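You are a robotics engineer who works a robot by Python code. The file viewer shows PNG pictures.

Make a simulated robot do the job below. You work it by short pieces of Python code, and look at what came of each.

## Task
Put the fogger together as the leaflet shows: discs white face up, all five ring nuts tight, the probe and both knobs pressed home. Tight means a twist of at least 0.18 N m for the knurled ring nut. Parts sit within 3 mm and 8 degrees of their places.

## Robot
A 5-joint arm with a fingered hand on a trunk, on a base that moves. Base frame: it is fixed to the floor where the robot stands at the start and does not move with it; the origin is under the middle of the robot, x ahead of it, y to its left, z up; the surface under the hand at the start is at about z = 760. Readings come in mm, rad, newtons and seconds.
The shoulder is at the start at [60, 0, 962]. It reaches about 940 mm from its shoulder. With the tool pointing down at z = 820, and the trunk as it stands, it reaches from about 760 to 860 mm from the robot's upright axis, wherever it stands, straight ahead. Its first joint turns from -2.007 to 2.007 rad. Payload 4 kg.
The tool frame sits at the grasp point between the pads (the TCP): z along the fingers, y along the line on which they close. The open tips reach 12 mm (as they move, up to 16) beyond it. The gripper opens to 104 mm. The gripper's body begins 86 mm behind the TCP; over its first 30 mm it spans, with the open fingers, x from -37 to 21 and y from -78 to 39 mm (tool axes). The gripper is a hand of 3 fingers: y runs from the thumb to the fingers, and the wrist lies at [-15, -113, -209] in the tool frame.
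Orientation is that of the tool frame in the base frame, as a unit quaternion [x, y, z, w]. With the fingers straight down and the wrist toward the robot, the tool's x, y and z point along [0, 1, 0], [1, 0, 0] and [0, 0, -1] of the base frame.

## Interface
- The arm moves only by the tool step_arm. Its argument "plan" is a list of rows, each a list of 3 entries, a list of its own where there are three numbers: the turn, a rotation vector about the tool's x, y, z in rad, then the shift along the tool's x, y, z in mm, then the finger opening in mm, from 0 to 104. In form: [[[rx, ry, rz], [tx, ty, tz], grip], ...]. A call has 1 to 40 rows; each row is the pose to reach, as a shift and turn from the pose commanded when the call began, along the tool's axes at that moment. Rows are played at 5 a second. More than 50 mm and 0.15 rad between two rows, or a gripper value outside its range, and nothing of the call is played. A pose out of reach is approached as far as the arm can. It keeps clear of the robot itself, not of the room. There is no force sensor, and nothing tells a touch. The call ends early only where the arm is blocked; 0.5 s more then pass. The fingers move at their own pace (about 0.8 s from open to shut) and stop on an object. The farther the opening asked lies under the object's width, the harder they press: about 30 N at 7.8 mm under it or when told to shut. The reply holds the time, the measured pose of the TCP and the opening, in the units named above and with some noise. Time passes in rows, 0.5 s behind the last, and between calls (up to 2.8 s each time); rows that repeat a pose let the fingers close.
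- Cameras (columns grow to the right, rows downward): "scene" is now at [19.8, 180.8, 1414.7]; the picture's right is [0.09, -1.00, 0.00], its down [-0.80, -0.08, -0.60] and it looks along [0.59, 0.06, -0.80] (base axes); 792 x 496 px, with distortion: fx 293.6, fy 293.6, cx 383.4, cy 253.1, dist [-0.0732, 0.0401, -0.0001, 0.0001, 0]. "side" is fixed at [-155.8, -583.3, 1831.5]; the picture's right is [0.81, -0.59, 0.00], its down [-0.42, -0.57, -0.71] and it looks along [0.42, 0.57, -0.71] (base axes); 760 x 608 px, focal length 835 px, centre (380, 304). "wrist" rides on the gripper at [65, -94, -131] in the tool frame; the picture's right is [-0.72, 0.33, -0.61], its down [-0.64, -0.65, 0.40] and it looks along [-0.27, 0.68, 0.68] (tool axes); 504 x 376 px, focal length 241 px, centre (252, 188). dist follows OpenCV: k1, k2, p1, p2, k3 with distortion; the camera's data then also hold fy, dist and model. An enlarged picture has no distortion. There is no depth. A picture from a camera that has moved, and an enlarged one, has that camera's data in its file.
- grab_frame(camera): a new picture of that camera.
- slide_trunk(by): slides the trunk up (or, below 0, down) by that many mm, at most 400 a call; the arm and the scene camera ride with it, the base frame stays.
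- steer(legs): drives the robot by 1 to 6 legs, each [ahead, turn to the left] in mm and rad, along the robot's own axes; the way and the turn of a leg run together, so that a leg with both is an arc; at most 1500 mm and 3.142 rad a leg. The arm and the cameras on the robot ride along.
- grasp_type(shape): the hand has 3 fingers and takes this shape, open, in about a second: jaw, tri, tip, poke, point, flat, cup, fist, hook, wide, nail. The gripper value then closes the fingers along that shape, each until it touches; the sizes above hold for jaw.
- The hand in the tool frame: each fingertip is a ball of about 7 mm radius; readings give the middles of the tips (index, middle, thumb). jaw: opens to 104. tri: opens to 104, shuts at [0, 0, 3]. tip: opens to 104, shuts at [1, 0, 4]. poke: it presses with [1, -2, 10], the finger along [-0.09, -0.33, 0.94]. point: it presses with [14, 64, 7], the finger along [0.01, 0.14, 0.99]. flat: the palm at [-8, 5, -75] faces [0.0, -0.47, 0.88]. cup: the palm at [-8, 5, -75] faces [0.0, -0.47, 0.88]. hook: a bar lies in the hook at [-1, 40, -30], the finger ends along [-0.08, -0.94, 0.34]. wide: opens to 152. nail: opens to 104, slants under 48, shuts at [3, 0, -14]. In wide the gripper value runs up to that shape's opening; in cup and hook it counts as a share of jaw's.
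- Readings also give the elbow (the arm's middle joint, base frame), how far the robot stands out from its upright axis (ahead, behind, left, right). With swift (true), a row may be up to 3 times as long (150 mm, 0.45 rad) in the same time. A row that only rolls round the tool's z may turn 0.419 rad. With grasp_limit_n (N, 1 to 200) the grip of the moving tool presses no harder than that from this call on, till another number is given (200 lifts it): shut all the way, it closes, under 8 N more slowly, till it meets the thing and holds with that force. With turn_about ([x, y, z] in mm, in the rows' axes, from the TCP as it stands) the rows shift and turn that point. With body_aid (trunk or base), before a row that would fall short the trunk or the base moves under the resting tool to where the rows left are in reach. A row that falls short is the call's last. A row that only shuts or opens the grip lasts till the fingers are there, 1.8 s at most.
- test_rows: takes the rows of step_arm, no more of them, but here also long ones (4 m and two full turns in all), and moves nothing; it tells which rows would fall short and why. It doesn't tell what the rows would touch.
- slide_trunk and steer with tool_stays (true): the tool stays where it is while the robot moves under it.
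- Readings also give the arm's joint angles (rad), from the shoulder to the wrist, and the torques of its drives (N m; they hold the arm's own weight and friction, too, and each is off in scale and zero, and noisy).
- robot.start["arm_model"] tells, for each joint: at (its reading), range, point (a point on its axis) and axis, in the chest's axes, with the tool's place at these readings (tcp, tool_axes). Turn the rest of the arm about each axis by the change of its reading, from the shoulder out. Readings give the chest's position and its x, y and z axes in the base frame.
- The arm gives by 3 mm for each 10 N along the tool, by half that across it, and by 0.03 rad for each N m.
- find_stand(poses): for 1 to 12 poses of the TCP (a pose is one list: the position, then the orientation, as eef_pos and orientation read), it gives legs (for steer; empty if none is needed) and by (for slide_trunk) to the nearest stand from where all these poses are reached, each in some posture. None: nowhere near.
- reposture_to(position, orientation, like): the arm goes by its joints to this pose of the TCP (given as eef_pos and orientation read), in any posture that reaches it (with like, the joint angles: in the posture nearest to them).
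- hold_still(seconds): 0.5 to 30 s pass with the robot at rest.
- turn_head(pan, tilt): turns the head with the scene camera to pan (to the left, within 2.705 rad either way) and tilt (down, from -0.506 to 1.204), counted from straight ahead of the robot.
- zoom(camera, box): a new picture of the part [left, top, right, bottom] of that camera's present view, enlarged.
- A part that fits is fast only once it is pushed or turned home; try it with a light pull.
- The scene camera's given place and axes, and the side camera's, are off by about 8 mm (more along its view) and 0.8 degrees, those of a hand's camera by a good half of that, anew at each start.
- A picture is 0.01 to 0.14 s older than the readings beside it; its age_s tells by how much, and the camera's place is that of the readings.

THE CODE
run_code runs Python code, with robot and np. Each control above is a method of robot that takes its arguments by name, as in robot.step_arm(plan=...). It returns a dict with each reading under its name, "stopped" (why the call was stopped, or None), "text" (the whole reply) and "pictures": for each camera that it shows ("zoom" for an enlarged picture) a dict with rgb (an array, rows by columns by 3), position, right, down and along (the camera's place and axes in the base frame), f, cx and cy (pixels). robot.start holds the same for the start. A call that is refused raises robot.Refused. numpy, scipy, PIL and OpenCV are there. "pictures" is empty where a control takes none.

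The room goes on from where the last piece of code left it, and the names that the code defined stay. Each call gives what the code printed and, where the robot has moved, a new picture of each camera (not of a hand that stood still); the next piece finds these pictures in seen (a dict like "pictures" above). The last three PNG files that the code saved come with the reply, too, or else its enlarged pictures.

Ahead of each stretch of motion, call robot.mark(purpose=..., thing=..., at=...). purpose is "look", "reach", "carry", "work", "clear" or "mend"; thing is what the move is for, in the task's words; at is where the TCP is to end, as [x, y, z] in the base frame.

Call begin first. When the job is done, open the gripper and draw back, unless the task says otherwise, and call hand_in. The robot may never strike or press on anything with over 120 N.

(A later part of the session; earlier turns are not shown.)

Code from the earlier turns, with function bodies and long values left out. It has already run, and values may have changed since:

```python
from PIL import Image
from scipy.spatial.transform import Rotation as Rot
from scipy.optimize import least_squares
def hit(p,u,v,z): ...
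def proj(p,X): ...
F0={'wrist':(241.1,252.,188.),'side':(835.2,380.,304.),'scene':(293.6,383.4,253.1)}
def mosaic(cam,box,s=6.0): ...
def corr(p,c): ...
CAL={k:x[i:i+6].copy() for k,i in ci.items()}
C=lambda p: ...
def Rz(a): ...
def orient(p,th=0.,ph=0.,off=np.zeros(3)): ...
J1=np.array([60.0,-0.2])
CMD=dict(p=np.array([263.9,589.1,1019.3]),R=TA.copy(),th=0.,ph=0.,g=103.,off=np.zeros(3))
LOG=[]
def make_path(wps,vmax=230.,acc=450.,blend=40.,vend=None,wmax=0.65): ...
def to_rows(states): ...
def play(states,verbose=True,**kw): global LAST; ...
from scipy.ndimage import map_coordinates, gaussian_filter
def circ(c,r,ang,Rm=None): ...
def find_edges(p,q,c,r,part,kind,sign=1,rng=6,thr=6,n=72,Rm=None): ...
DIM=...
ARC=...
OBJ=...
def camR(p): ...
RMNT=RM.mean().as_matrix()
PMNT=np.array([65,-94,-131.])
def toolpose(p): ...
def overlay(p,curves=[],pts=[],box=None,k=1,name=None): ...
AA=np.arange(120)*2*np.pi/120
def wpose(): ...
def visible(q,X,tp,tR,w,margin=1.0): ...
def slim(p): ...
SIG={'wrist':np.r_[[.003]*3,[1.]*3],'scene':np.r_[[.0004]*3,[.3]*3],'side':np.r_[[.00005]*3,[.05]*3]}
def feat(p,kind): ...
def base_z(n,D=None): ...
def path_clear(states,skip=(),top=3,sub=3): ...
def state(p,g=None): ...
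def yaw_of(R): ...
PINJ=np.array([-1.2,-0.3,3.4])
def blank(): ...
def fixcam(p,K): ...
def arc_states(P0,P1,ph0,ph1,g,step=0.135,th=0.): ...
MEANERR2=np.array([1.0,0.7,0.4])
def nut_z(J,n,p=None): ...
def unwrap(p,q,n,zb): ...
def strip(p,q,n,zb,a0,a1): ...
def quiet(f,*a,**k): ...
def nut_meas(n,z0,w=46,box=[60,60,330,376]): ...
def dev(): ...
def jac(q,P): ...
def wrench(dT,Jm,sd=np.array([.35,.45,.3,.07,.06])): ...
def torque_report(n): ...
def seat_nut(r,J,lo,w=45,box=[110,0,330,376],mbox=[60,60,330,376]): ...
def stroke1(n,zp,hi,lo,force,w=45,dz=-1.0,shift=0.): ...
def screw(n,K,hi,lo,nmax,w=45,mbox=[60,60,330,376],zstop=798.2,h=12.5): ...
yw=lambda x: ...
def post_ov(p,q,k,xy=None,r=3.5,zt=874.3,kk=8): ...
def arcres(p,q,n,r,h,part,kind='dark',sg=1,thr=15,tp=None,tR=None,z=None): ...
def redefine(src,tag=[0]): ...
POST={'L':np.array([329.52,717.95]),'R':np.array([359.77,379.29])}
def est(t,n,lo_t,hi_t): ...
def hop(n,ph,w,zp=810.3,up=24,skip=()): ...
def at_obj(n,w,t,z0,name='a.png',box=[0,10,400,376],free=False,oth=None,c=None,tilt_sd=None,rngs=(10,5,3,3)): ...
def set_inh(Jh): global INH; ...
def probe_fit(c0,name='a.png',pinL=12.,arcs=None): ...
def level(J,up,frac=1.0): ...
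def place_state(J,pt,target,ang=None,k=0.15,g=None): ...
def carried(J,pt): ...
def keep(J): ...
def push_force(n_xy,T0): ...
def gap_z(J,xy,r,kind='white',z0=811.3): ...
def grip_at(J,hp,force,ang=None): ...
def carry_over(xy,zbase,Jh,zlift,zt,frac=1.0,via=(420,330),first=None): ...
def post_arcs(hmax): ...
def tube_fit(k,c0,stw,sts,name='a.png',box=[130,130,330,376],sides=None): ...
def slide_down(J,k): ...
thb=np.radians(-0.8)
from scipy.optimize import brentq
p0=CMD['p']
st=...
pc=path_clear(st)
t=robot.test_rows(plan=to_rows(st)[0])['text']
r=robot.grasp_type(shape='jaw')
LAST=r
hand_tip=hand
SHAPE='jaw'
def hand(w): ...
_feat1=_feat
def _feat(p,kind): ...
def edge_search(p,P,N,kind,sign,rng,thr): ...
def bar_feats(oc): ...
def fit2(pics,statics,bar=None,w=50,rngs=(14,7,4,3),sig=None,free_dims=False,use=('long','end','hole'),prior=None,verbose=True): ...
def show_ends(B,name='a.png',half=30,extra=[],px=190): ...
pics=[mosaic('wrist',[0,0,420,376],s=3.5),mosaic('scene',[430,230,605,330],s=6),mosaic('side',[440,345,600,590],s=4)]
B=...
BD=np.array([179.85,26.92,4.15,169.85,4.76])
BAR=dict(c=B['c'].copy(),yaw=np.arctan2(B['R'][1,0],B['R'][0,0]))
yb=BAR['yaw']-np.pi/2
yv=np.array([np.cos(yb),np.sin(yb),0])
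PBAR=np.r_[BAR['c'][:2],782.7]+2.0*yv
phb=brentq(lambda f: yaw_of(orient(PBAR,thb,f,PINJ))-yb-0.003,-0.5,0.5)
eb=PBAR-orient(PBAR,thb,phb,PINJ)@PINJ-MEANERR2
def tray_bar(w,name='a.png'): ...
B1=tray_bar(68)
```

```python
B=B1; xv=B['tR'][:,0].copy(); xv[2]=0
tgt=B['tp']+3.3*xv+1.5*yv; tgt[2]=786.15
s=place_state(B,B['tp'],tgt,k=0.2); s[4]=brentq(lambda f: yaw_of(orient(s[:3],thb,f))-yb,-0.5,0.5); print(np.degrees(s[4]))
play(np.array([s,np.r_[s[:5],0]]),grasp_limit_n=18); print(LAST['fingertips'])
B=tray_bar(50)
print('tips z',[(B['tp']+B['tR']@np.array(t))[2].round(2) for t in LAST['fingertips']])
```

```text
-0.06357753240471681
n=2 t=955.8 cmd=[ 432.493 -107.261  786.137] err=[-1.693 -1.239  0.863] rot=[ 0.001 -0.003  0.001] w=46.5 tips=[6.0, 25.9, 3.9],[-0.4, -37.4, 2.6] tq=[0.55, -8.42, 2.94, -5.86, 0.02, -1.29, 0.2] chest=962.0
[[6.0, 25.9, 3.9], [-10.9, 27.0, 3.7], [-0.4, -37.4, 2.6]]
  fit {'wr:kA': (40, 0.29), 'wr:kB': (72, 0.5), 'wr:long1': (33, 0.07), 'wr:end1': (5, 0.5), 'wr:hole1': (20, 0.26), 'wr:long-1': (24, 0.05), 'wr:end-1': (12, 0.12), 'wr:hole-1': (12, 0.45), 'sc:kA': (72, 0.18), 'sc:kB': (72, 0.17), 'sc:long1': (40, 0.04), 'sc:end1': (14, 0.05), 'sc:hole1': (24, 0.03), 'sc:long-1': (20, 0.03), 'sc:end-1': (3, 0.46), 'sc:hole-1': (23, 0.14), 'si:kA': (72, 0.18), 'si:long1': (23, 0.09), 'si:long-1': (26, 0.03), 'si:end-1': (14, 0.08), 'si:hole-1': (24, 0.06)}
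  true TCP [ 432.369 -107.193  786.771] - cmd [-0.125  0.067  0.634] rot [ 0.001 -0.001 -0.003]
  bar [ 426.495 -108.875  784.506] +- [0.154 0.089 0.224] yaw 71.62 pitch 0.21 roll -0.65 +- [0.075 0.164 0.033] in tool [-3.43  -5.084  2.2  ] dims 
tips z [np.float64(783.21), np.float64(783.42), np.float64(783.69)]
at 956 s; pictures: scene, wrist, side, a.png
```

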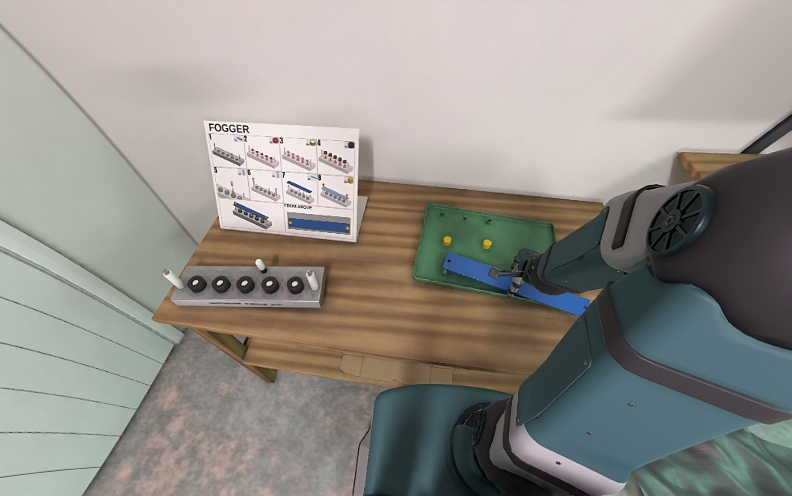

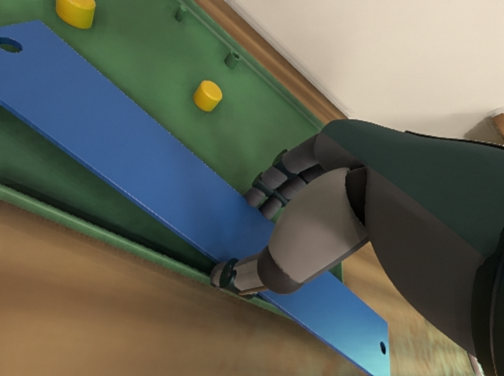

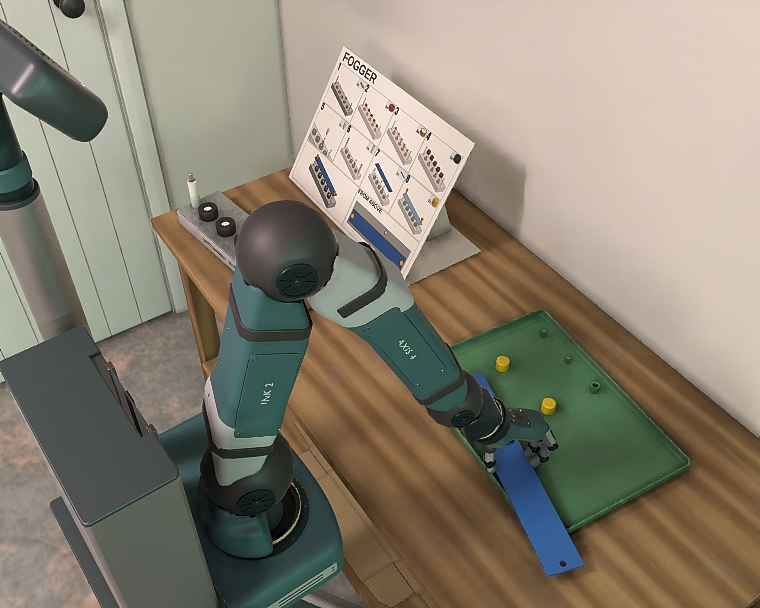

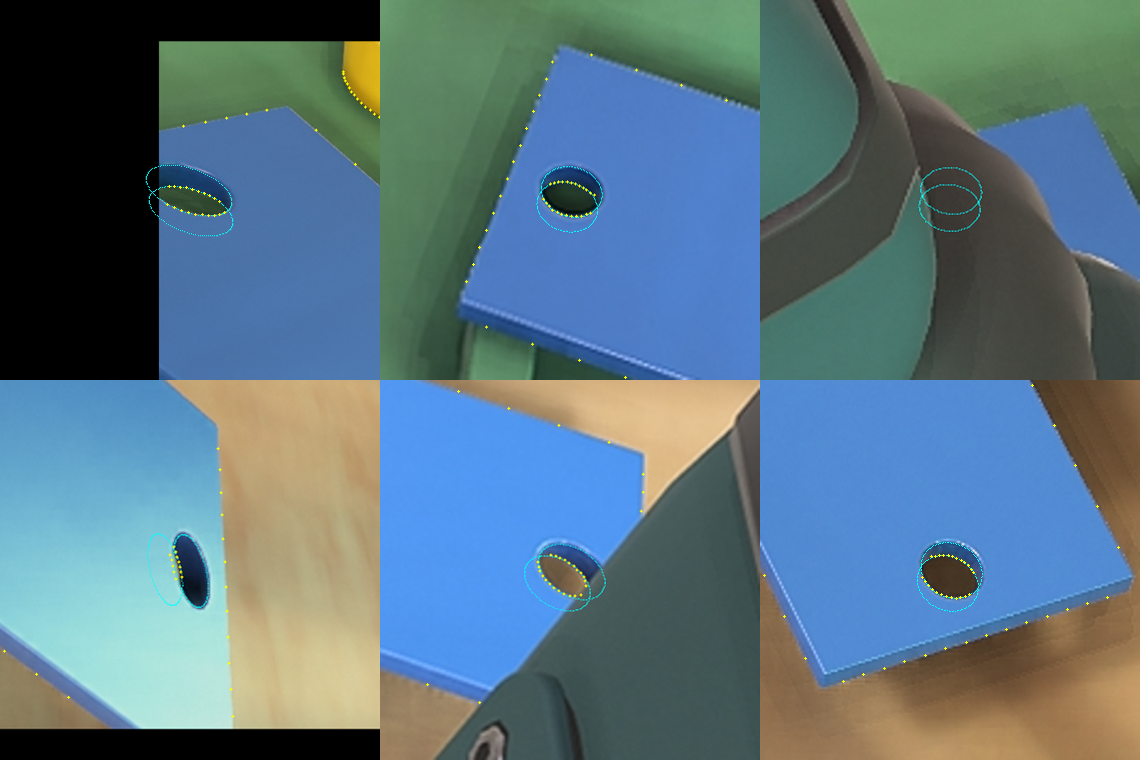

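```python
BINH=(B['tR'].T@(B['c']-B['tp']),B['tR'].T@B['R']); p0=CMD['p']; BAR=None
st=make_path([dict(p=p0+[0,0,25],v=60,b=10),dict(p=p0+[45,-13,135],v=130)],acc=250)
t=robot.test_rows(plan=to_rows(st)[0])['text']; assert t.startswith('every row'),t
robot.mark(purpose='carry',thing='bar',at=[349.7,549.0,862.0])
play(st); print(LAST['fingertips'])
def bar_inhand(stat=[]):
    tp,tR,pw=wpose(); pics=[mosaic('wrist',[0,0,420,376],s=3.5)]; tp,tR=toolpose(pics[0])
    B_=fit2(pics,dict(wrist=stat),bar=(tp+tR@BINH[0],tR@BINH[1]),w=50); 
    print('  moved in hand by',B_['tR'].T@(B_['c']-B_['tp'])-BINH[0],np.degrees(Rot.from_matrix((B_['tR'].T@B_['R'])@BINH[1].T).as_rotvec())); return B_
Bh=bar_inhand(); show_ends(Bh)
```

```text
n=10 t=958.3 cmd=[ 477.493 -120.261  921.137] err=[0.507 0.461 1.563] rot=[-0.    -0.002  0.   ] w=44.3 tips=[6.0, 28.1, 3.6],[0.8, -35.6, 3.2] tq=[1.03, -7.92, 3.44, -7.39, 0.08, -1.02, 0.15] chest=962.0
[[6.0, 28.1, 3.6], [-10.9, 27.0, 3.7], [0.8, -35.6, 3.2]]
  fit {'wr:long1': (33, 0.04), 'wr:end1': (6, 0.56), 'wr:hole1': (24, 0.13), 'wr:long-1': (23, 0.08), 'wr:end-1': (11, 0.12), 'wr:hole-1': (15, 0.49)}
  true TCP [ 477.239 -119.711  923.08 ] - cmd [-0.254  0.549  1.943] rot [-0.002  0.    -0.002]
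  bar [ 472.114 -121.059  920.445] +- [1.145 1.175 1.071] yaw 71.27 pitch 0.79 roll -0.19 +- [0.288 0.321 0.195] in tool [-2.871 -4.499  2.559] dims 
  moved in hand by [0.56  0.585 0.359] [0.644 0.507 0.525]
at 958 s; pictures: scene, wrist, side, a.png
```

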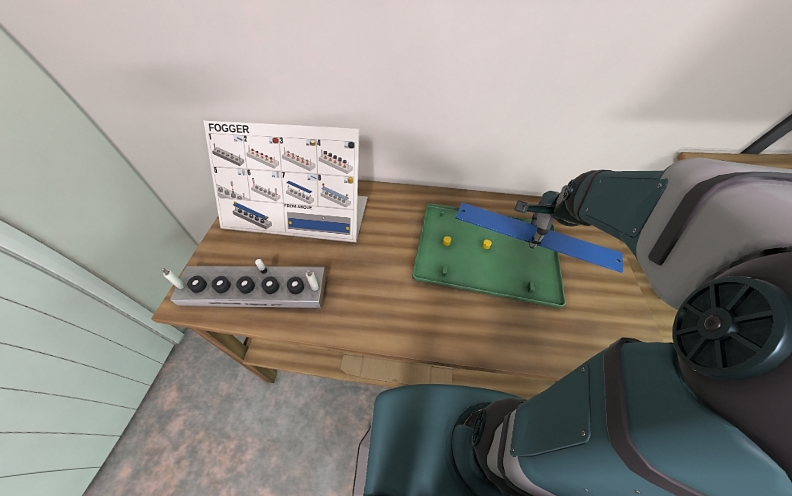

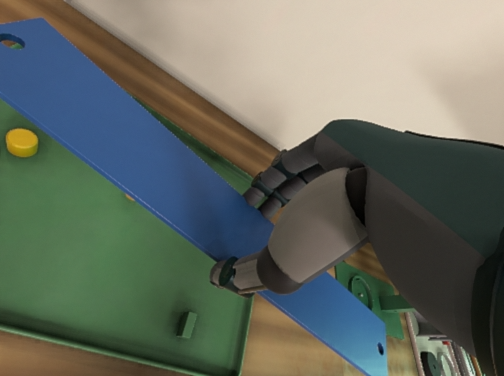

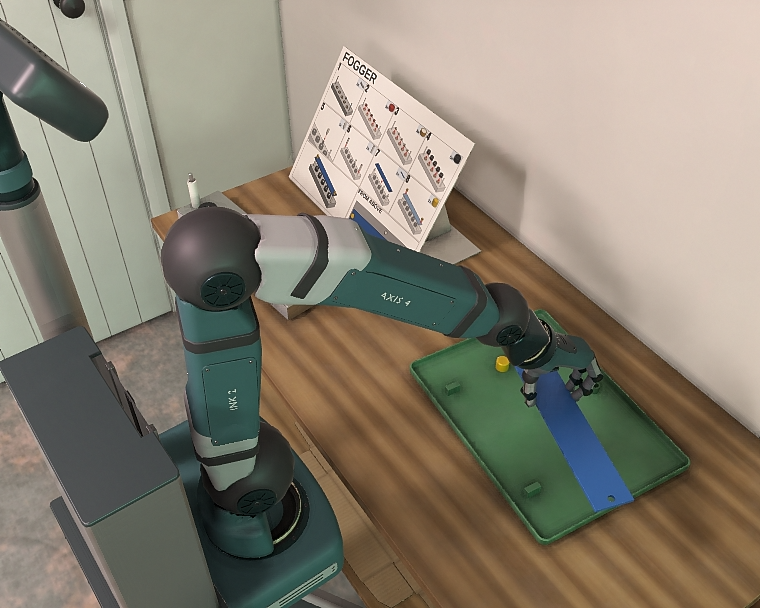

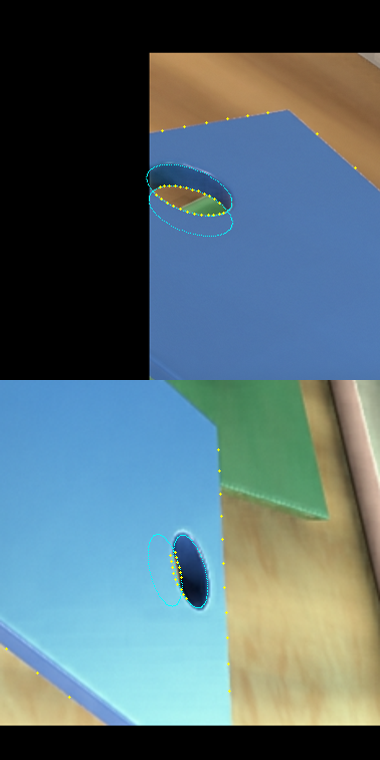

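```python
robot.mark(purpose='look',thing='floor behind the robot',at=CMD['p'].tolist())
r=robot.turn_head(pan=2.55,tilt=1.1); print(r['time_s'],r['head pan, tilt'])
Bh=bar_inhand()
pr=mosaic('scene',[0,0,792,496],s=2); q=C(pr); print(q['position'])
th_=np.linspace(0,2*np.pi,200); cv=[]
def vis(X): X=np.asarray(X); return X[(X-q['position'])@q['along']>50]
ring=np.c_[-147+345*np.cos(th_),345*np.sin(th_),0*th_]; lane=np.array([[x,y,0] for x in(-490,195) for y in range(-300,800,8)]+[[x,790,0] for x in range(-490,195,8)])
overlay(pr,[],[(proj(q,vis(ring)),'red'),(proj(q,vis(lane)),'yellow')],name='a.png')
```

```text
960.9 [2.552, 1.1]
  fit {'wr:long1': (33, 0.06), 'wr:end1': (6, 0.6), 'wr:hole1': (23, 0.18), 'wr:long-1': (23, 0.08), 'wr:end-1': (12, 0.08), 'wr:hole-1': (15, 0.41)}
  true TCP [ 477.063 -119.866  922.733] - cmd [-0.43   0.394  1.596] rot [-0.003 -0.    -0.002]
  bar [ 471.88  -121.256  920.045] +- [1.142 1.171 1.069] yaw 71.40 pitch 0.77 roll -0.29 +- [0.283 0.314 0.194] in tool [-2.928 -4.543  2.609] dims 
  moved in hand by [0.502 0.541 0.409] [0.57  0.501 0.378]
[-111.161  220.512 1400.432]
at 961 s; pictures: scene, wrist, side, a.png
```

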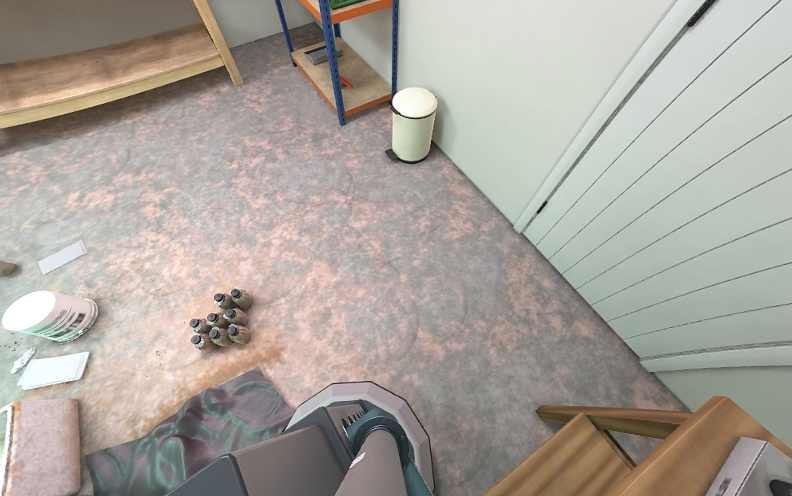

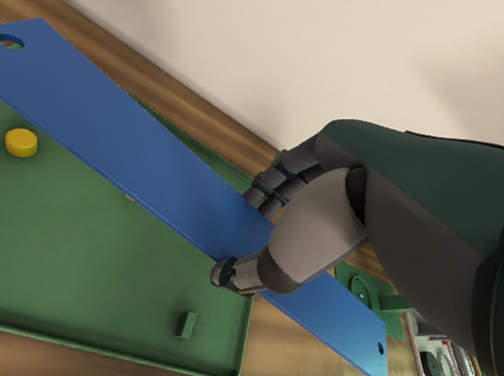

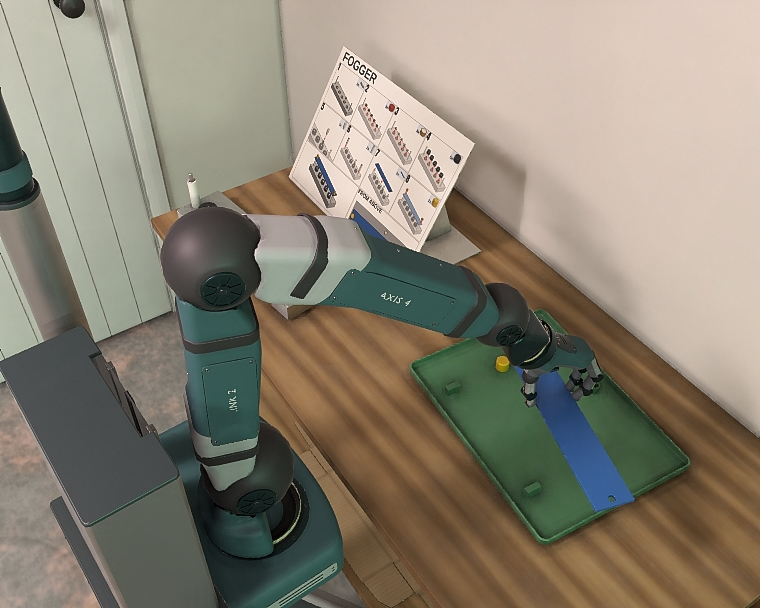

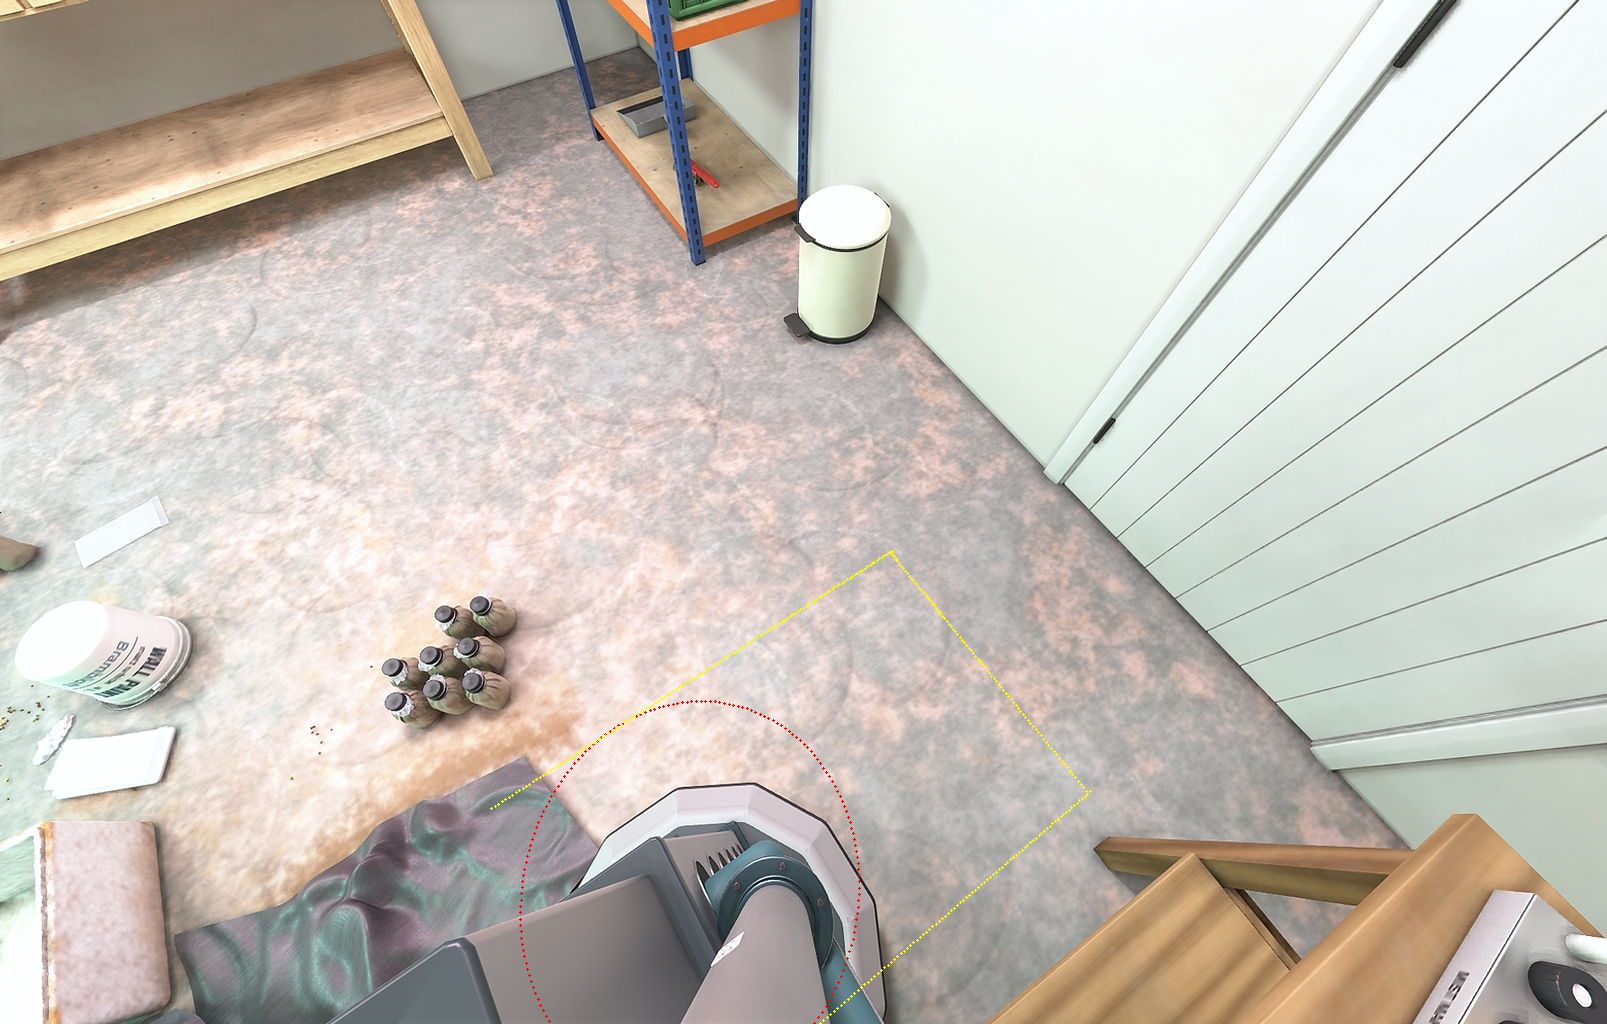

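```python
for n,uv in [('cloth corner',(527,757)),('cloth',(600,840)),('cloth',(177,935)),('bottle',(495,705)),('bottle',(420,725)),('bottle',(505,632))]: print(n,hit(q,*uv,0).round())
BINH=(Bh['tR'].T@(Bh['c']-Bh['tp']),Bh['tR'].T@Bh['R'])
PC=np.r_[(POST['L']+POST['R'])/2]; UB=(POST['L']-POST['R'])/np.linalg.norm(POST['L']-POST['R']); YAWB=np.arctan2(UB[1],UB[0]); print(PC,np.degrees(YAWB),np.linalg.norm(POST['L']-POST['R']))
def bar_at(J1_,th,ph,z=885,inh=None):
    global J1
    inh=inh or BINH; sav=J1; J1=np.array(J1_); R=orient(np.r_[PC,z],th,ph,inh[0]); J1=sav; Rb=R@inh[1]
    return np.array([np.arctan2(Rb[1,0],Rb[0,0])-YAWB,np.arcsin(Rb[2,0]),np.arcsin(Rb[2,1])])
for x1 in(-147,-170):
    s=least_squares(lambda v: bar_at((x1,v[0]),v[1],v[2]),[490,0,0],x_scale=[100,1,1]); print(x1,s.x[0],np.degrees(s.x[1:]),s.fun)
print(J1, LAST['robot x, y, heading'], np.mean([l['robot x, y, heading'] for l in LOG],0), np.std([l['robot x, y, heading'] for l in LOG],0), np.mean([l['chest position'] for l in LOG],0), np.std([l['chest position'] for l in LOG],0))
blank()
```

```text
cloth corner [-547. -197.    0.]
cloth [-308. -130.    0.]
cloth [-622. -910.    0.]
bottle [-696. -215.   -0.]
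bottle [-749. -376.    0.]
bottle [-849. -131.   -0.]
[344.645 548.62 ] 95.10426331707087 340.008320633481
-147 496.43034522479985 [-0.656  0.717] [ 0. -0.  0.]
-170 494.52244274904393 [-0.656  0.717] [ 0. -0.  0.]
[60.  -0.2] [0.3, -1.4, -0.001] [ 0.301 -1.4   -0.001] [0.015 0.    0.   ] [  0.578  -0.223 961.808] [0.362 0.373 0.213]
at 961 s; pictures: a.png
```

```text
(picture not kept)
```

```python
robot.mark(purpose='carry',thing='bar',at=[349.7,549.0,862.0])
r=robot.turn_head(pan=-1.35,tilt=0.75); print(r['time_s'],r['head pan, tilt'],r['stopped'])
Image.fromarray(r['pictures']['scene']['rgb']).save('b.png') if r['pictures'].get('scene') else blank()
R0=dict(r)
r=robot.steer(legs=[[-147,0],[0,float(np.pi/2)],[438,0]]); LAST=r; print(r['text'])
```

```text
964.5 [-1.349, 0.75] None
time_s: 972.1
eef_pos: [-45.5, 936.2, 922.8]
orientation: [0.148, 0.989, 0.007, 0.0]
width: 43.7
shape: jaw
fingertips: [[6.0, 28.1, 3.6], [-10.9, 27.0, 3.7], [-0.2, -36.2, 2.6]]
joint angles: [0.314, -0.091, 0.0, 2.276, 0.0, 0.297, 0.002]
joint torques: [0.32, -8.36, 3.22, -7.55, 0.05, -1.08, 0.24]
elbow: [-153.8, 525.0, 1303.7]
trunk travel left (down, up): [-475.0, 515.0]
robot x, y, heading: [-157.0, 457.2, 1.588]
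stands out: [536.0, 286.0, 326.0, 326.0]
chest position: [-155.6, 456.3, 961.2]
chest axes: [[-0.0186, 0.9998, 0.0003], [-0.9998, -0.0186, 0.0], [0.0, -0.0003, 1.0]]
head pan, tilt: [-1.349, 0.75]
at 972 s; pictures: scene, wrist, side, a.png
```

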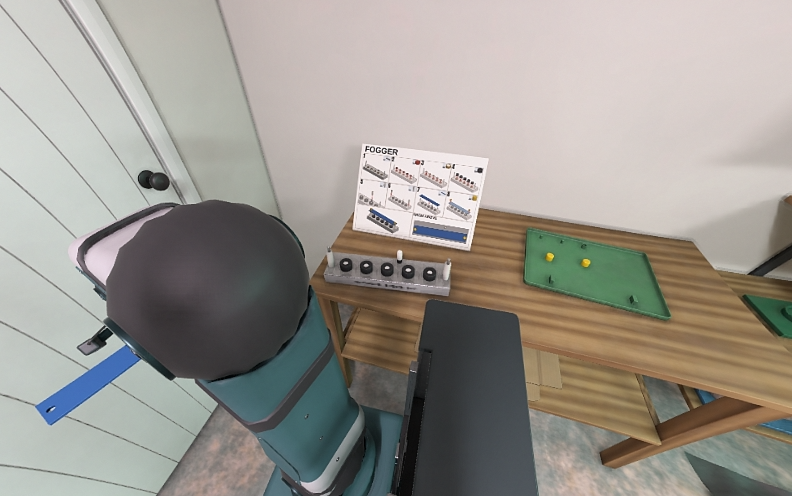

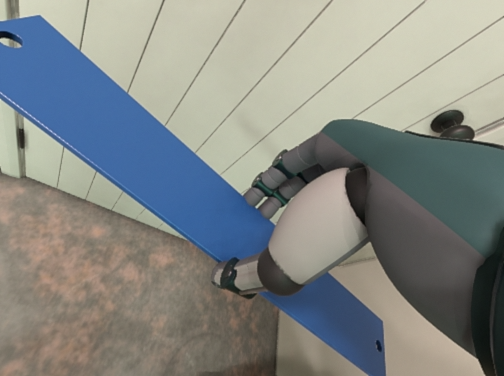

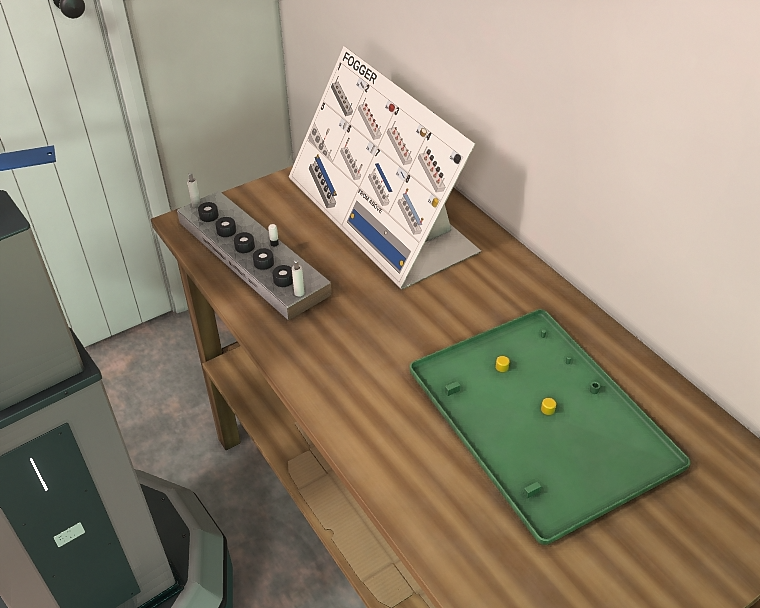

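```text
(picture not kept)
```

```python
BASE=np.array([0.3,-1.4,-0.001])
def rebase(new):
    global BASE,J1
    new=np.array(new,float); Rr=Rz(new[2]-BASE[2]); f=lambda p: Rr@(np.r_[p[:2]-BASE[:2],0])+np.r_[new[:2],p[2] if len(p)>2 else 0]
    CMD['p']=f(CMD['p']); CMD['R']=Rr@CMD['R']; J1=f(J1)[:2]; BASE=new
    print('J1',J1,'cmd',CMD['p'],'read',LAST['eef_pos'],'rot',Rot.from_matrix(CMD['R'].T@Rot.from_quat(LAST['orientation']).as_matrix()).as_rotvec())
rebase(LAST['robot x, y, heading'])
for k in 'LR': OBJ['t'+k]=dict(t='tubes',xy=POST[k].copy(),z=797.4)
ARC['tubes']=[('tubeR','zero','near','white',1,10)]+[('tubeR',f'h{h}','side','white',1,10) for h in range(6,58,6)]
SIG2=dict(SIG); SIG2['scene']=np.array([.015,.015,.015,8,8,8.])
NUTS=['n1','n2','n3','n4','n5']
tp,tR,pw=wpose(); pics=[mosaic('wrist',[0,0,420,376],s=3.5),mosaic('scene',[315,235,600,300],s=6)]
Bs=fit2(pics,dict(scene=NUTS+['kA','kB','skn']),bar=(tp+tR@BINH[0],tR@BINH[1]),w=50,sig=SIG2,rngs=(40,25,14,7,4,3))
print(Bs['corr']['scene'],Bs['Q'][1]['position']-C(slim(pics[1]))['position'])
print('  moved in hand by',Bs['tR'].T@(Bs['c']-Bs['tp'])-BINH[0],np.degrees(Rot.from_matrix((Bs['tR'].T@Bs['R'])@BINH[1].T).as_rotvec()))
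overlay(pics[1],[(proj(Bs['Q'][1],circ(np.r_[POST[k],z],r_,AA)),'red') for k in 'LR' for z,r_ in((875.3,3.05),(857.2,9))],[(E,'yellow') for j,n,f,E,N in Bs['ED'] if j==1],name='a.png')
```

```text
J1 [-159.287  516.868] cmd [-46.845 936.478 921.137] read [-45.5, 936.2, 922.8] rot [ 0.     0.001 -0.001]
  fit {'wr:long1': (32, 0.08), 'wr:end1': (5, 0.29), 'wr:hole1': (21, 0.42), 'wr:long-1': (22, 0.14), 'wr:end-1': (12, 0.14), 'wr:hole-1': (16, 0.8), 'sc:n1': (60, 0.12), 'sc:n2': (60, 0.07), 'sc:n3': (60, 0.06), 'sc:n4': (61, 0.1), 'sc:n5': (61, 0.08), 'sc:kA': (72, 0.31), 'sc:kB': (72, 0.3), 'sc:skn': (59, 0.13)}
  true TCP [-44.627 937.081 922.856] - cmd [2.218 0.603 1.719] rot [-0.003  0.001 -0.001]
  bar [-42.825 932.339 920.274] +- [1.198 1.149 1.073] yaw 162.89 pitch 1.45 roll 0.13 +- [0.342 0.304 0.199] in tool [-3.116 -4.049  2.509] dims 
[-0.002  0.001 -0.001 -0.869 -1.618  0.366] [1.115 1.172 0.945]
  moved in hand by [-0.188  0.494 -0.1  ] [ 0.417  0.633 -0.482]
at 972 s; pictures: a.png
```

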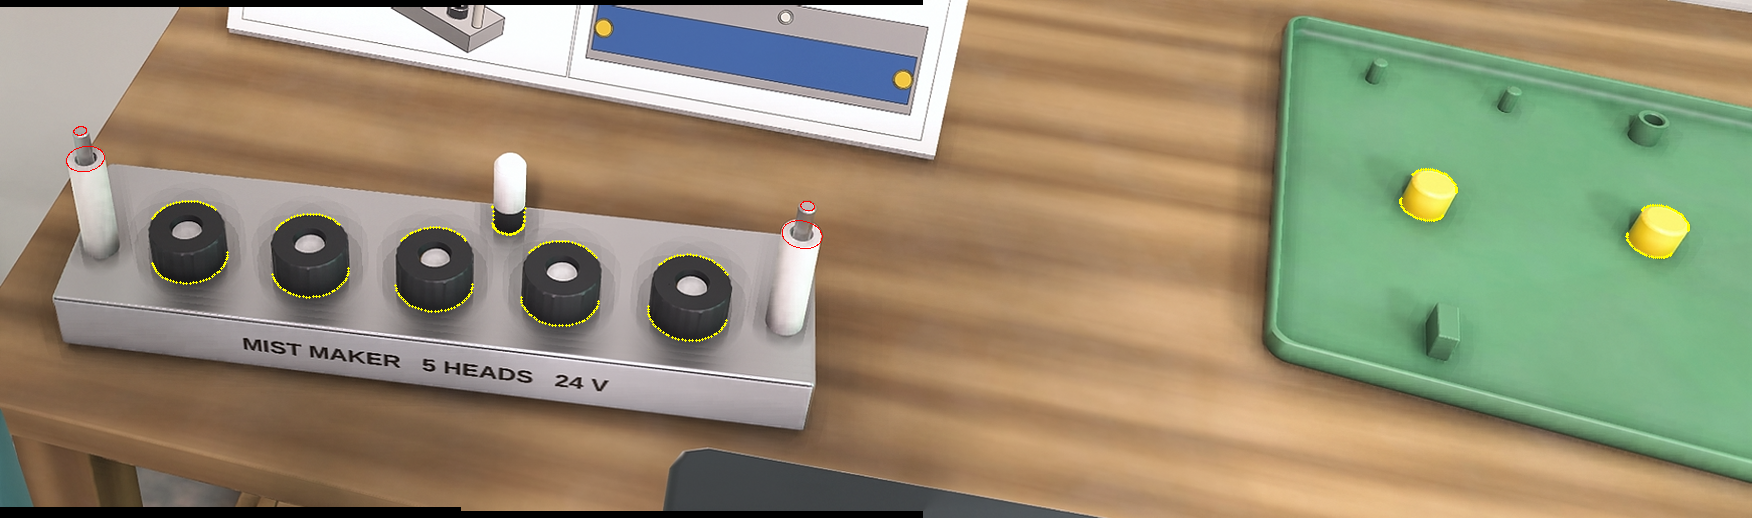

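```python
BINH=(Bs['tR'].T@(Bs['c']-Bs['tp']),Bs['tR'].T@Bs['R'])
hd=np.array([np.cos(BASE[2]),np.sin(BASE[2])])
s=least_squares(lambda v: bar_at(J1+hd*v[0],v[1],v[2]),[0,0,0],x_scale=[100,1,1]); dB,th1,ph1=s.x; print(dB,np.degrees([th1,ph1]))
T=np.r_[PC-hd*dB,897.]-MEANERR2; e=T-orient(T,th1,ph1,BINH[0])@BINH[0]
d0=CMD['p'][:2]-J1; d1=e[:2]-J1; a0,a1=np.arctan2(d0[1],d0[0]),np.arctan2(d1[1],d1[0]); r0,r1=np.linalg.norm(d0),np.linalg.norm(d1)
wps=[dict(p=np.r_[J1+(r0+(r1-r0)*f)*np.array([np.cos(a0+(a1-a0)*f),np.sin(a0+(a1-a0)*f)]),921+(e[2]-921)*f**3],th=CMD['th']+(th1-CMD['th'])*f,ph=CMD['ph']+(ph1-CMD['ph'])*f,b=60) for f in np.linspace(0,1,7)[1:]]
st=make_path(wps,vmax=200,acc=250,wmax=0.45); t=robot.test_rows(plan=to_rows(st)[0])['text']; print(len(st),e,t[:150]); assert t.startswith('every row')
play(st)
```

```text
-9.275765538160988 [-1.082  1.343]
23 [347.187 560.714 899.112] every row is in reach
fingertips at the last pose, as now bent (base frame): [[376.0, 569.0, 896.0], [377.0, 552.0, 896.0], [313.0, 557.0, 896.0]]
n=23 t=976.9 cmd=[347.187 560.714 899.112] err=[ 2.213 -0.014  0.588] rot=[ 0.    -0.    -0.003] w=44.1 tips=[7.0, 25.9, 3.3],[-0.2, -36.2, 2.6] tq=[1.09, -11.58, 3.01, -7.59, 0.06, -1.08, 0.1] chest=961.2
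at 977 s; pictures: scene, wrist, side
```

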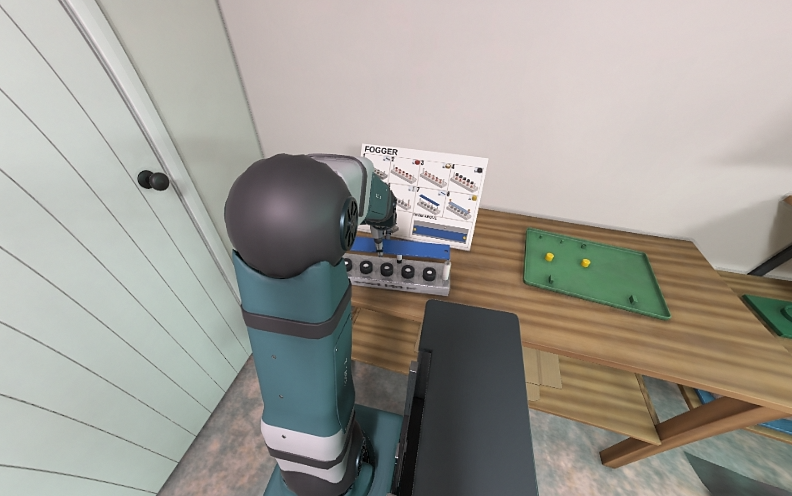

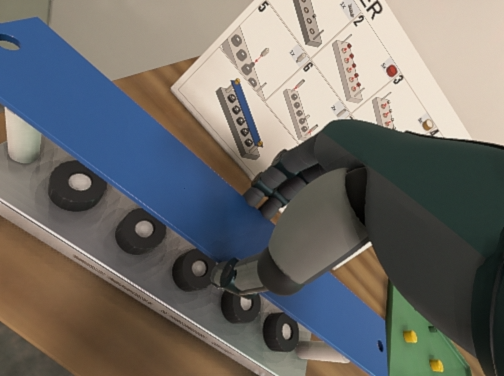

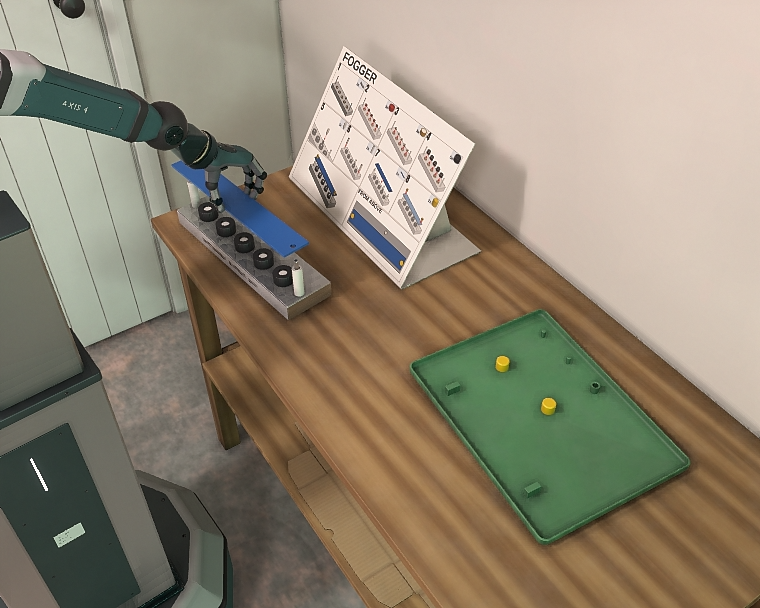

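```python
SIG2['scene']=np.array([.003,.003,.003,2,2,2.]); SIG2['side']=np.array([.0005,.0005,.0005,.3,.3,.3])
def bar_over(name='a.png',rngs=(14,7,4,3),guess=None):
    pics=[mosaic('wrist',[0,0,470,376],s=3.5),mosaic('scene',[335,228,470,300],s=6),mosaic('side',[160,150,335,305],s=6)]
    K=fit2(pics[:1],dict(wrist=NUTS+['tL','tR']),w=50,rngs=(14,7,4),verbose=False); pics[0]=fixcam(pics[0],K)
    B_=fit2(pics,dict(wrist=NUTS+['tL','tR'],scene=NUTS[1:]+['tR'],side=NUTS+['tL','tR']),bar=guess or (K['tp']+K['tR']@BINH[0],K['tR']@BINH[1]),w=50,sig=SIG2,rngs=rngs)
    for k,sg in(('L',1),('R',-1)):
        h=B_['c']+sg*170*B_['R'][:,0]-4.1*B_['R'][:,2]; B_[k]=h; print(f'  hole {k}: off post',h[:2]-POST[k],'underside z',h[2].round(2))
    print('  moved in hand by',B_['tR'].T@(B_['c']-B_['tp'])-BINH[0],np.degrees(Rot.from_matrix((B_['tR'].T@B_['R'])@BINH[1].T).as_rotvec()))
    show_ends(B_,name,extra=[(circ(np.r_[POST[k],875.3],3.05,AA),'red') for k in 'LR']); return B_
B=bar_over()
```

```text
fit {'wr:n1': (35, 0.2), 'wr:n2': (34, 0.21), 'wr:n3': (35, 0.13), 'wr:n4': (39, 0.09), 'wr:n5': (45, 0.23), 'wr:tL': (52, 0.29), 'wr:tR': (39, 1.92), 'wr:long1': (33, 0.24), 'wr:end1': (5, 0.41), 'wr:hole1': (18, 0.15), 'wr:long-1': (23, 0.11), 'wr:end-1': (12, 0.34), 'wr:hole-1': (15, 0.7), 'sc:n2': (60, 0.13), 'sc:n3': (60, 0.18), 'sc:n4': (61, 0.19), 'sc:n5': (61, 0.17), 'sc:tR': (51, 0.6), 'sc:long1': (33, 0.16), 'sc:long-1': (27, 0.11), 'sc:end-1': (14, 0.05), 'sc:hole-1': (24, 0.11), 'si:n1': (53, 0.15), 'si:n2': (57, 0.14), 'si:n3': (59, 0.16), 'si:n4': (60, 0.14), 'si:n5': (54, 0.2), 'si:tL': (47, 0.23), 'si:tR': (89, 0.79), 'si:long1': (40, 0.08), 'si:long-1': (32, 0.08), 'si:end-1': (14, 0.36), 'si:hole-1': (24, 0.21)}
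  true TCP [349.979 562.681 900.674] - cmd [2.791 1.967 1.563] rot [-0.001  0.002 -0.005]
  bar [345.728 558.736 898.514] +- [0.108 0.12  0.138] yaw 95.61 pitch -0.28 roll -0.45 +- [0.037 0.147 0.032] in tool [-3.481 -4.647  2.144] dims 
  hole L: off post [-0.37   9.953] underside z 893.58
  hole R: off post [ 2.604 10.244] underside z 895.25
Traceback (most recent call last):
  File "code177", line 10, in <module>
    B=bar_over()
  File "code177", line 8, in bar_over
    print('  moved in hand by',B_['tR'].T@(B_['c']-B_['tp'])-BINH[0],np.degrees(Rot.from_matrix((B_['tR'].T@B_['R'])@BINH[1].T).as_rotvec()))
                                                                                ~~~~~~~~~~~~~~~^^^^^^^^^^^^^^^^^^^^^^^^^^^^^^^^
ValueError: Expected `matrix` to have shape (3, 3) or (N, 3, 3), got (3,)
at 977 s; pictures: 4178_zoom.png, 4179_zoom.png, 4180_zoom.png
```

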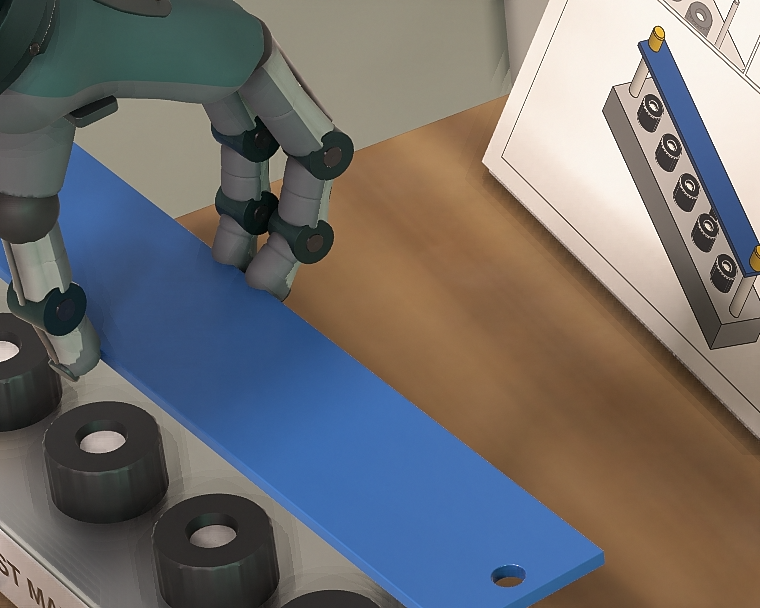

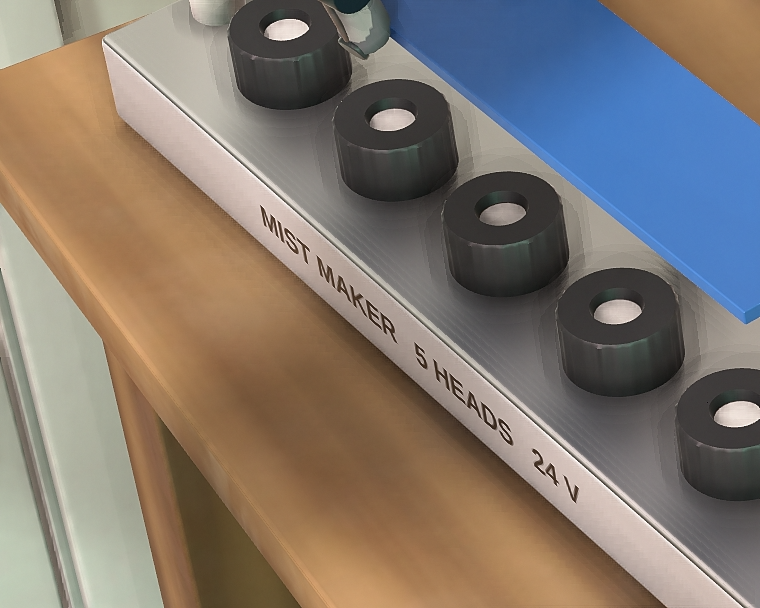

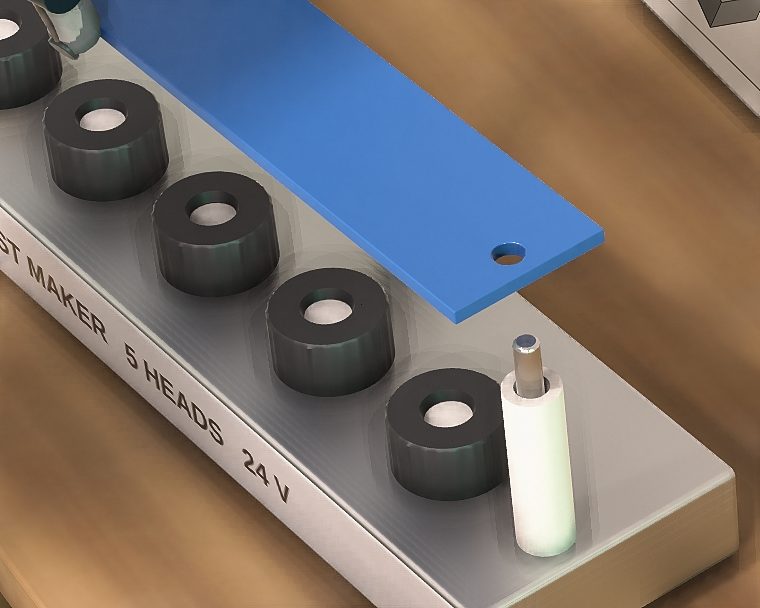

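```python
ARC['posttop']=[('postRt','postH','farc','lum',0,5)]+[('postR',f'h{h}','side','lum',0,6) for h in (68,70,72,74)]
for k in 'LR': OBJ['q'+k]=dict(t='posttop',xy=POST[k].copy(),z=797.3)
def bar_over(name='a.png',rngs=(14,7,4,3),guess=None,posts=['qR']):
    pics=[mosaic('wrist',[0,0,470,376],s=3.5),mosaic('scene',[335,228,470,300],s=6),mosaic('side',[160,150,335,305],s=6)]
    K=fit2(pics[:1],dict(wrist=NUTS+['tL']),w=50,rngs=(14,7,4),verbose=False); pics[0]=fixcam(pics[0],K)
    B_=fit2(pics,dict(wrist=NUTS+['tL'],scene=NUTS[1:]+posts,side=NUTS+posts),bar=guess or (K['tp']+K['tR']@BINH[0],K['tR']@BINH[1]),w=50,sig=SIG2,rngs=rngs)
    for k,sg in(('L',1),('R',-1)):
        h=B_['c']+sg*170*B_['R'][:,0]-4.1*B_['R'][:,2]; B_['h'+k]=h; print(f'  hole {k}: off post',h[:2]-POST[k],'underside z',h[2].round(2))
    print('  moved in hand by',B_['tR'].T@(B_['c']-B_['tp'])-BINH[0],np.degrees(Rot.from_matrix((B_['tR'].T@B_['R'])@BINH[1].T).as_rotvec()))
    show_ends(B_,name,extra=[(circ(np.r_[POST[k],875.3],3.05,AA),'red') for k in 'LR']); return B_
B=bar_over()
def bar_cmd(B,zmid,k=0.1,pitch=None):
    """command that puts both holes over the posts (pitch free, or yaw free if a pitch is given)"""
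    off=CMD['R'].T@(B['c']-B['tp']); Rb=CMD['R'].T@B['R']; e=B['tp']-CMD['p']; e=e+k*(np.array([2.,1.3,1.2])-e); T=np.r_[PC,zmid+4.1]-e
    def f(v):
        R=orient(T,v[0],v[1],off)@Rb; return [np.arctan2(R[1,0],R[0,0])-YAWB if pitch is None else np.arcsin(R[2,0])-pitch,np.arcsin(R[2,1])]
    v=least_squares(f,[CMD['th'],CMD['ph']]).x; R=orient(T,v[0],v[1],off)
    print('  th,ph',np.degrees(v),'L above R by',round(340*(R@Rb)[2,0],2)); return np.r_[T-R@off,v,0.]
s=bar_cmd(B,881)
```

```text
fit {'wr:n1': (35, 0.32), 'wr:n2': (34, 0.19), 'wr:n3': (35, 0.07), 'wr:n4': (39, 0.1), 'wr:n5': (45, 0.2), 'wr:tL': (52, 0.17), 'wr:long1': (33, 0.22), 'wr:end1': (5, 0.38), 'wr:hole1': (18, 0.18), 'wr:long-1': (24, 0.06), 'wr:end-1': (12, 0.42), 'wr:hole-1': (15, 0.66), 'sc:n2': (60, 0.11), 'sc:n3': (60, 0.14), 'sc:n4': (61, 0.12), 'sc:n5': (61, 0.11), 'sc:long1': (33, 0.14), 'sc:long-1': (27, 0.1), 'sc:end-1': (14, 0.11), 'sc:hole-1': (24, 0.11), 'si:n1': (53, 0.11), 'si:n2': (57, 0.13), 'si:n3': (59, 0.12), 'si:n4': (60, 0.11), 'si:n5': (55, 0.09), 'si:qR': (49, 0.24), 'si:long1': (40, 0.09), 'si:long-1': (32, 0.11), 'si:end-1': (14, 0.41), 'si:hole-1': (24, 0.18)}
  true TCP [350.122 562.636 900.594] - cmd [2.935 1.923 1.482] rot [ 0.     0.003 -0.006]
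  bar [345.899 558.886 898.355] +- [0.112 0.125 0.144] yaw 95.61 pitch -0.31 roll -0.48 +- [0.037 0.148 0.032] in tool [-3.286 -4.602  2.222] dims 
  hole L: off post [-0.211 10.1  ] underside z 893.35
  hole R: off post [ 2.792 10.395] underside z 895.16
  moved in hand by [-0.17  -0.553 -0.287] [-0.498 -0.44  -0.253]
  th,ph [-0.603  1.778] L above R by -4.38
at 977 s; pictures: a.png
```

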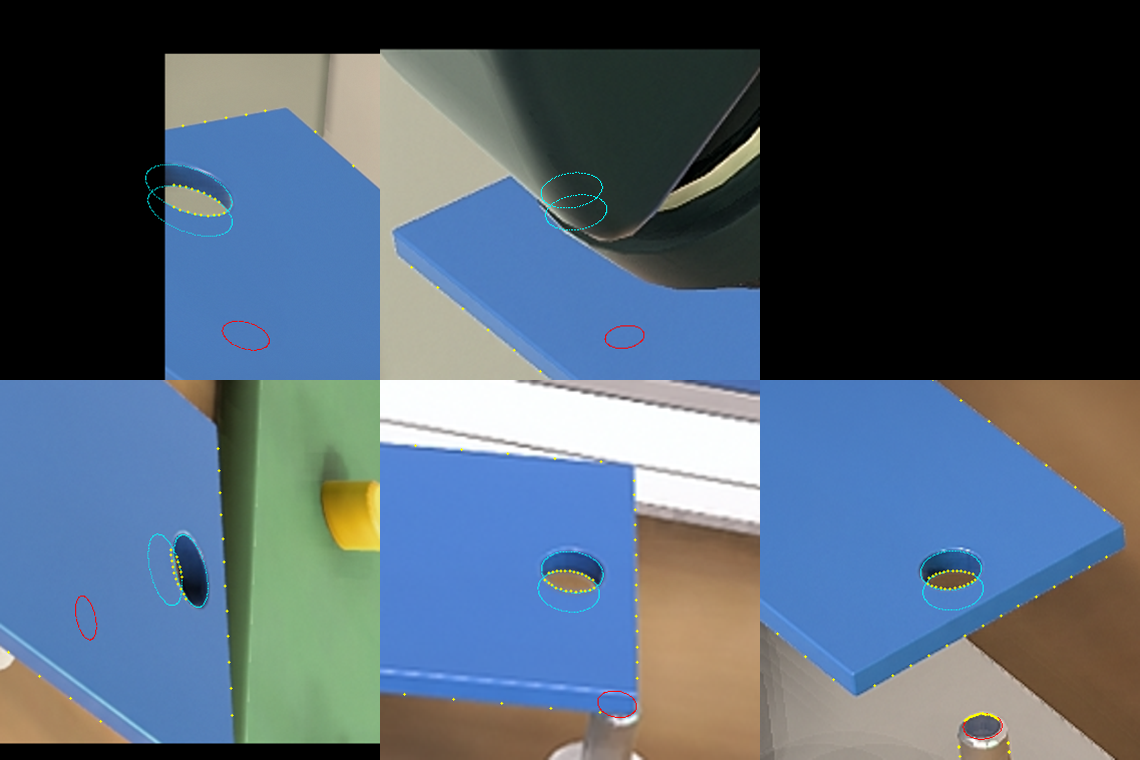

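```python
BINH=(B['tR'].T@(B['c']-B['tp']),B['tR'].T@B['R'])
play(make_path([dict(p=s[:3]+[0,0,5],th=s[3],ph=s[4],v=50,b=3),dict(p=s[:3],v=25)],acc=150))
B=bar_over()
```

```text
n=4 t=978.0 cmd=[346.078 550.491 885.821] err=[1.422 0.409 0.479] rot=[-0.001 -0.002 -0.007] w=44.5 tips=[7.0, 25.9, 3.3],[1.1, -36.3, 3.4] tq=[1.19, -11.96, 3.27, -6.77, 0.07, -1.06, 0.18] chest=961.2
  fit {'wr:n1': (35, 0.14), 'wr:n2': (35, 0.11), 'wr:n3': (33, 0.09), 'wr:n4': (25, 0.18), 'wr:n5': (31, 0.1), 'wr:tL': (12, 0.15), 'wr:long1': (33, 0.25), 'wr:end1': (6, 0.3), 'wr:hole1': (23, 0.15), 'wr:long-1': (25, 0.13), 'wr:end-1': (11, 0.53), 'wr:hole-1': (16, 0.73), 'sc:n2': (60, 0.1), 'sc:n3': (60, 0.13), 'sc:n4': (61, 0.13), 'sc:n5': (61, 0.12), 'sc:long1': (36, 0.04), 'sc:long-1': (28, 0.04), 'sc:end-1': (14, 0.16), 'sc:hole-1': (24, 0.12), 'si:n1': (44, 0.11), 'si:n2': (39, 0.11), 'si:n3': (45, 0.14), 'si:n4': (45, 0.1), 'si:n5': (43, 0.1), 'si:qR': (18, 0.2), 'si:long1': (40, 0.07), 'si:long-1': (32, 0.08), 'si:end-1': (14, 0.5), 'si:hole-1': (24, 0.14)}
  true TCP [348.632 550.665 887.638] - cmd [2.554 0.174 1.817] rot [-0.001 -0.002 -0.006]
  bar [344.224 547.428 885.416] +- [0.13  0.138 0.169] yaw 94.24 pitch -1.03 roll -0.26 +- [0.04  0.149 0.035] in tool [-2.768 -4.699  2.259] dims 
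  hole L: off post [ 2.167 -1.087] underside z 878.26
  hole R: off post [-2.96  -1.442] underside z 884.37
  moved in hand by [ 0.518 -0.097  0.037] [-0.149 -0.064  0.913]
at 978 s; pictures: scene, wrist, side, a.png
```

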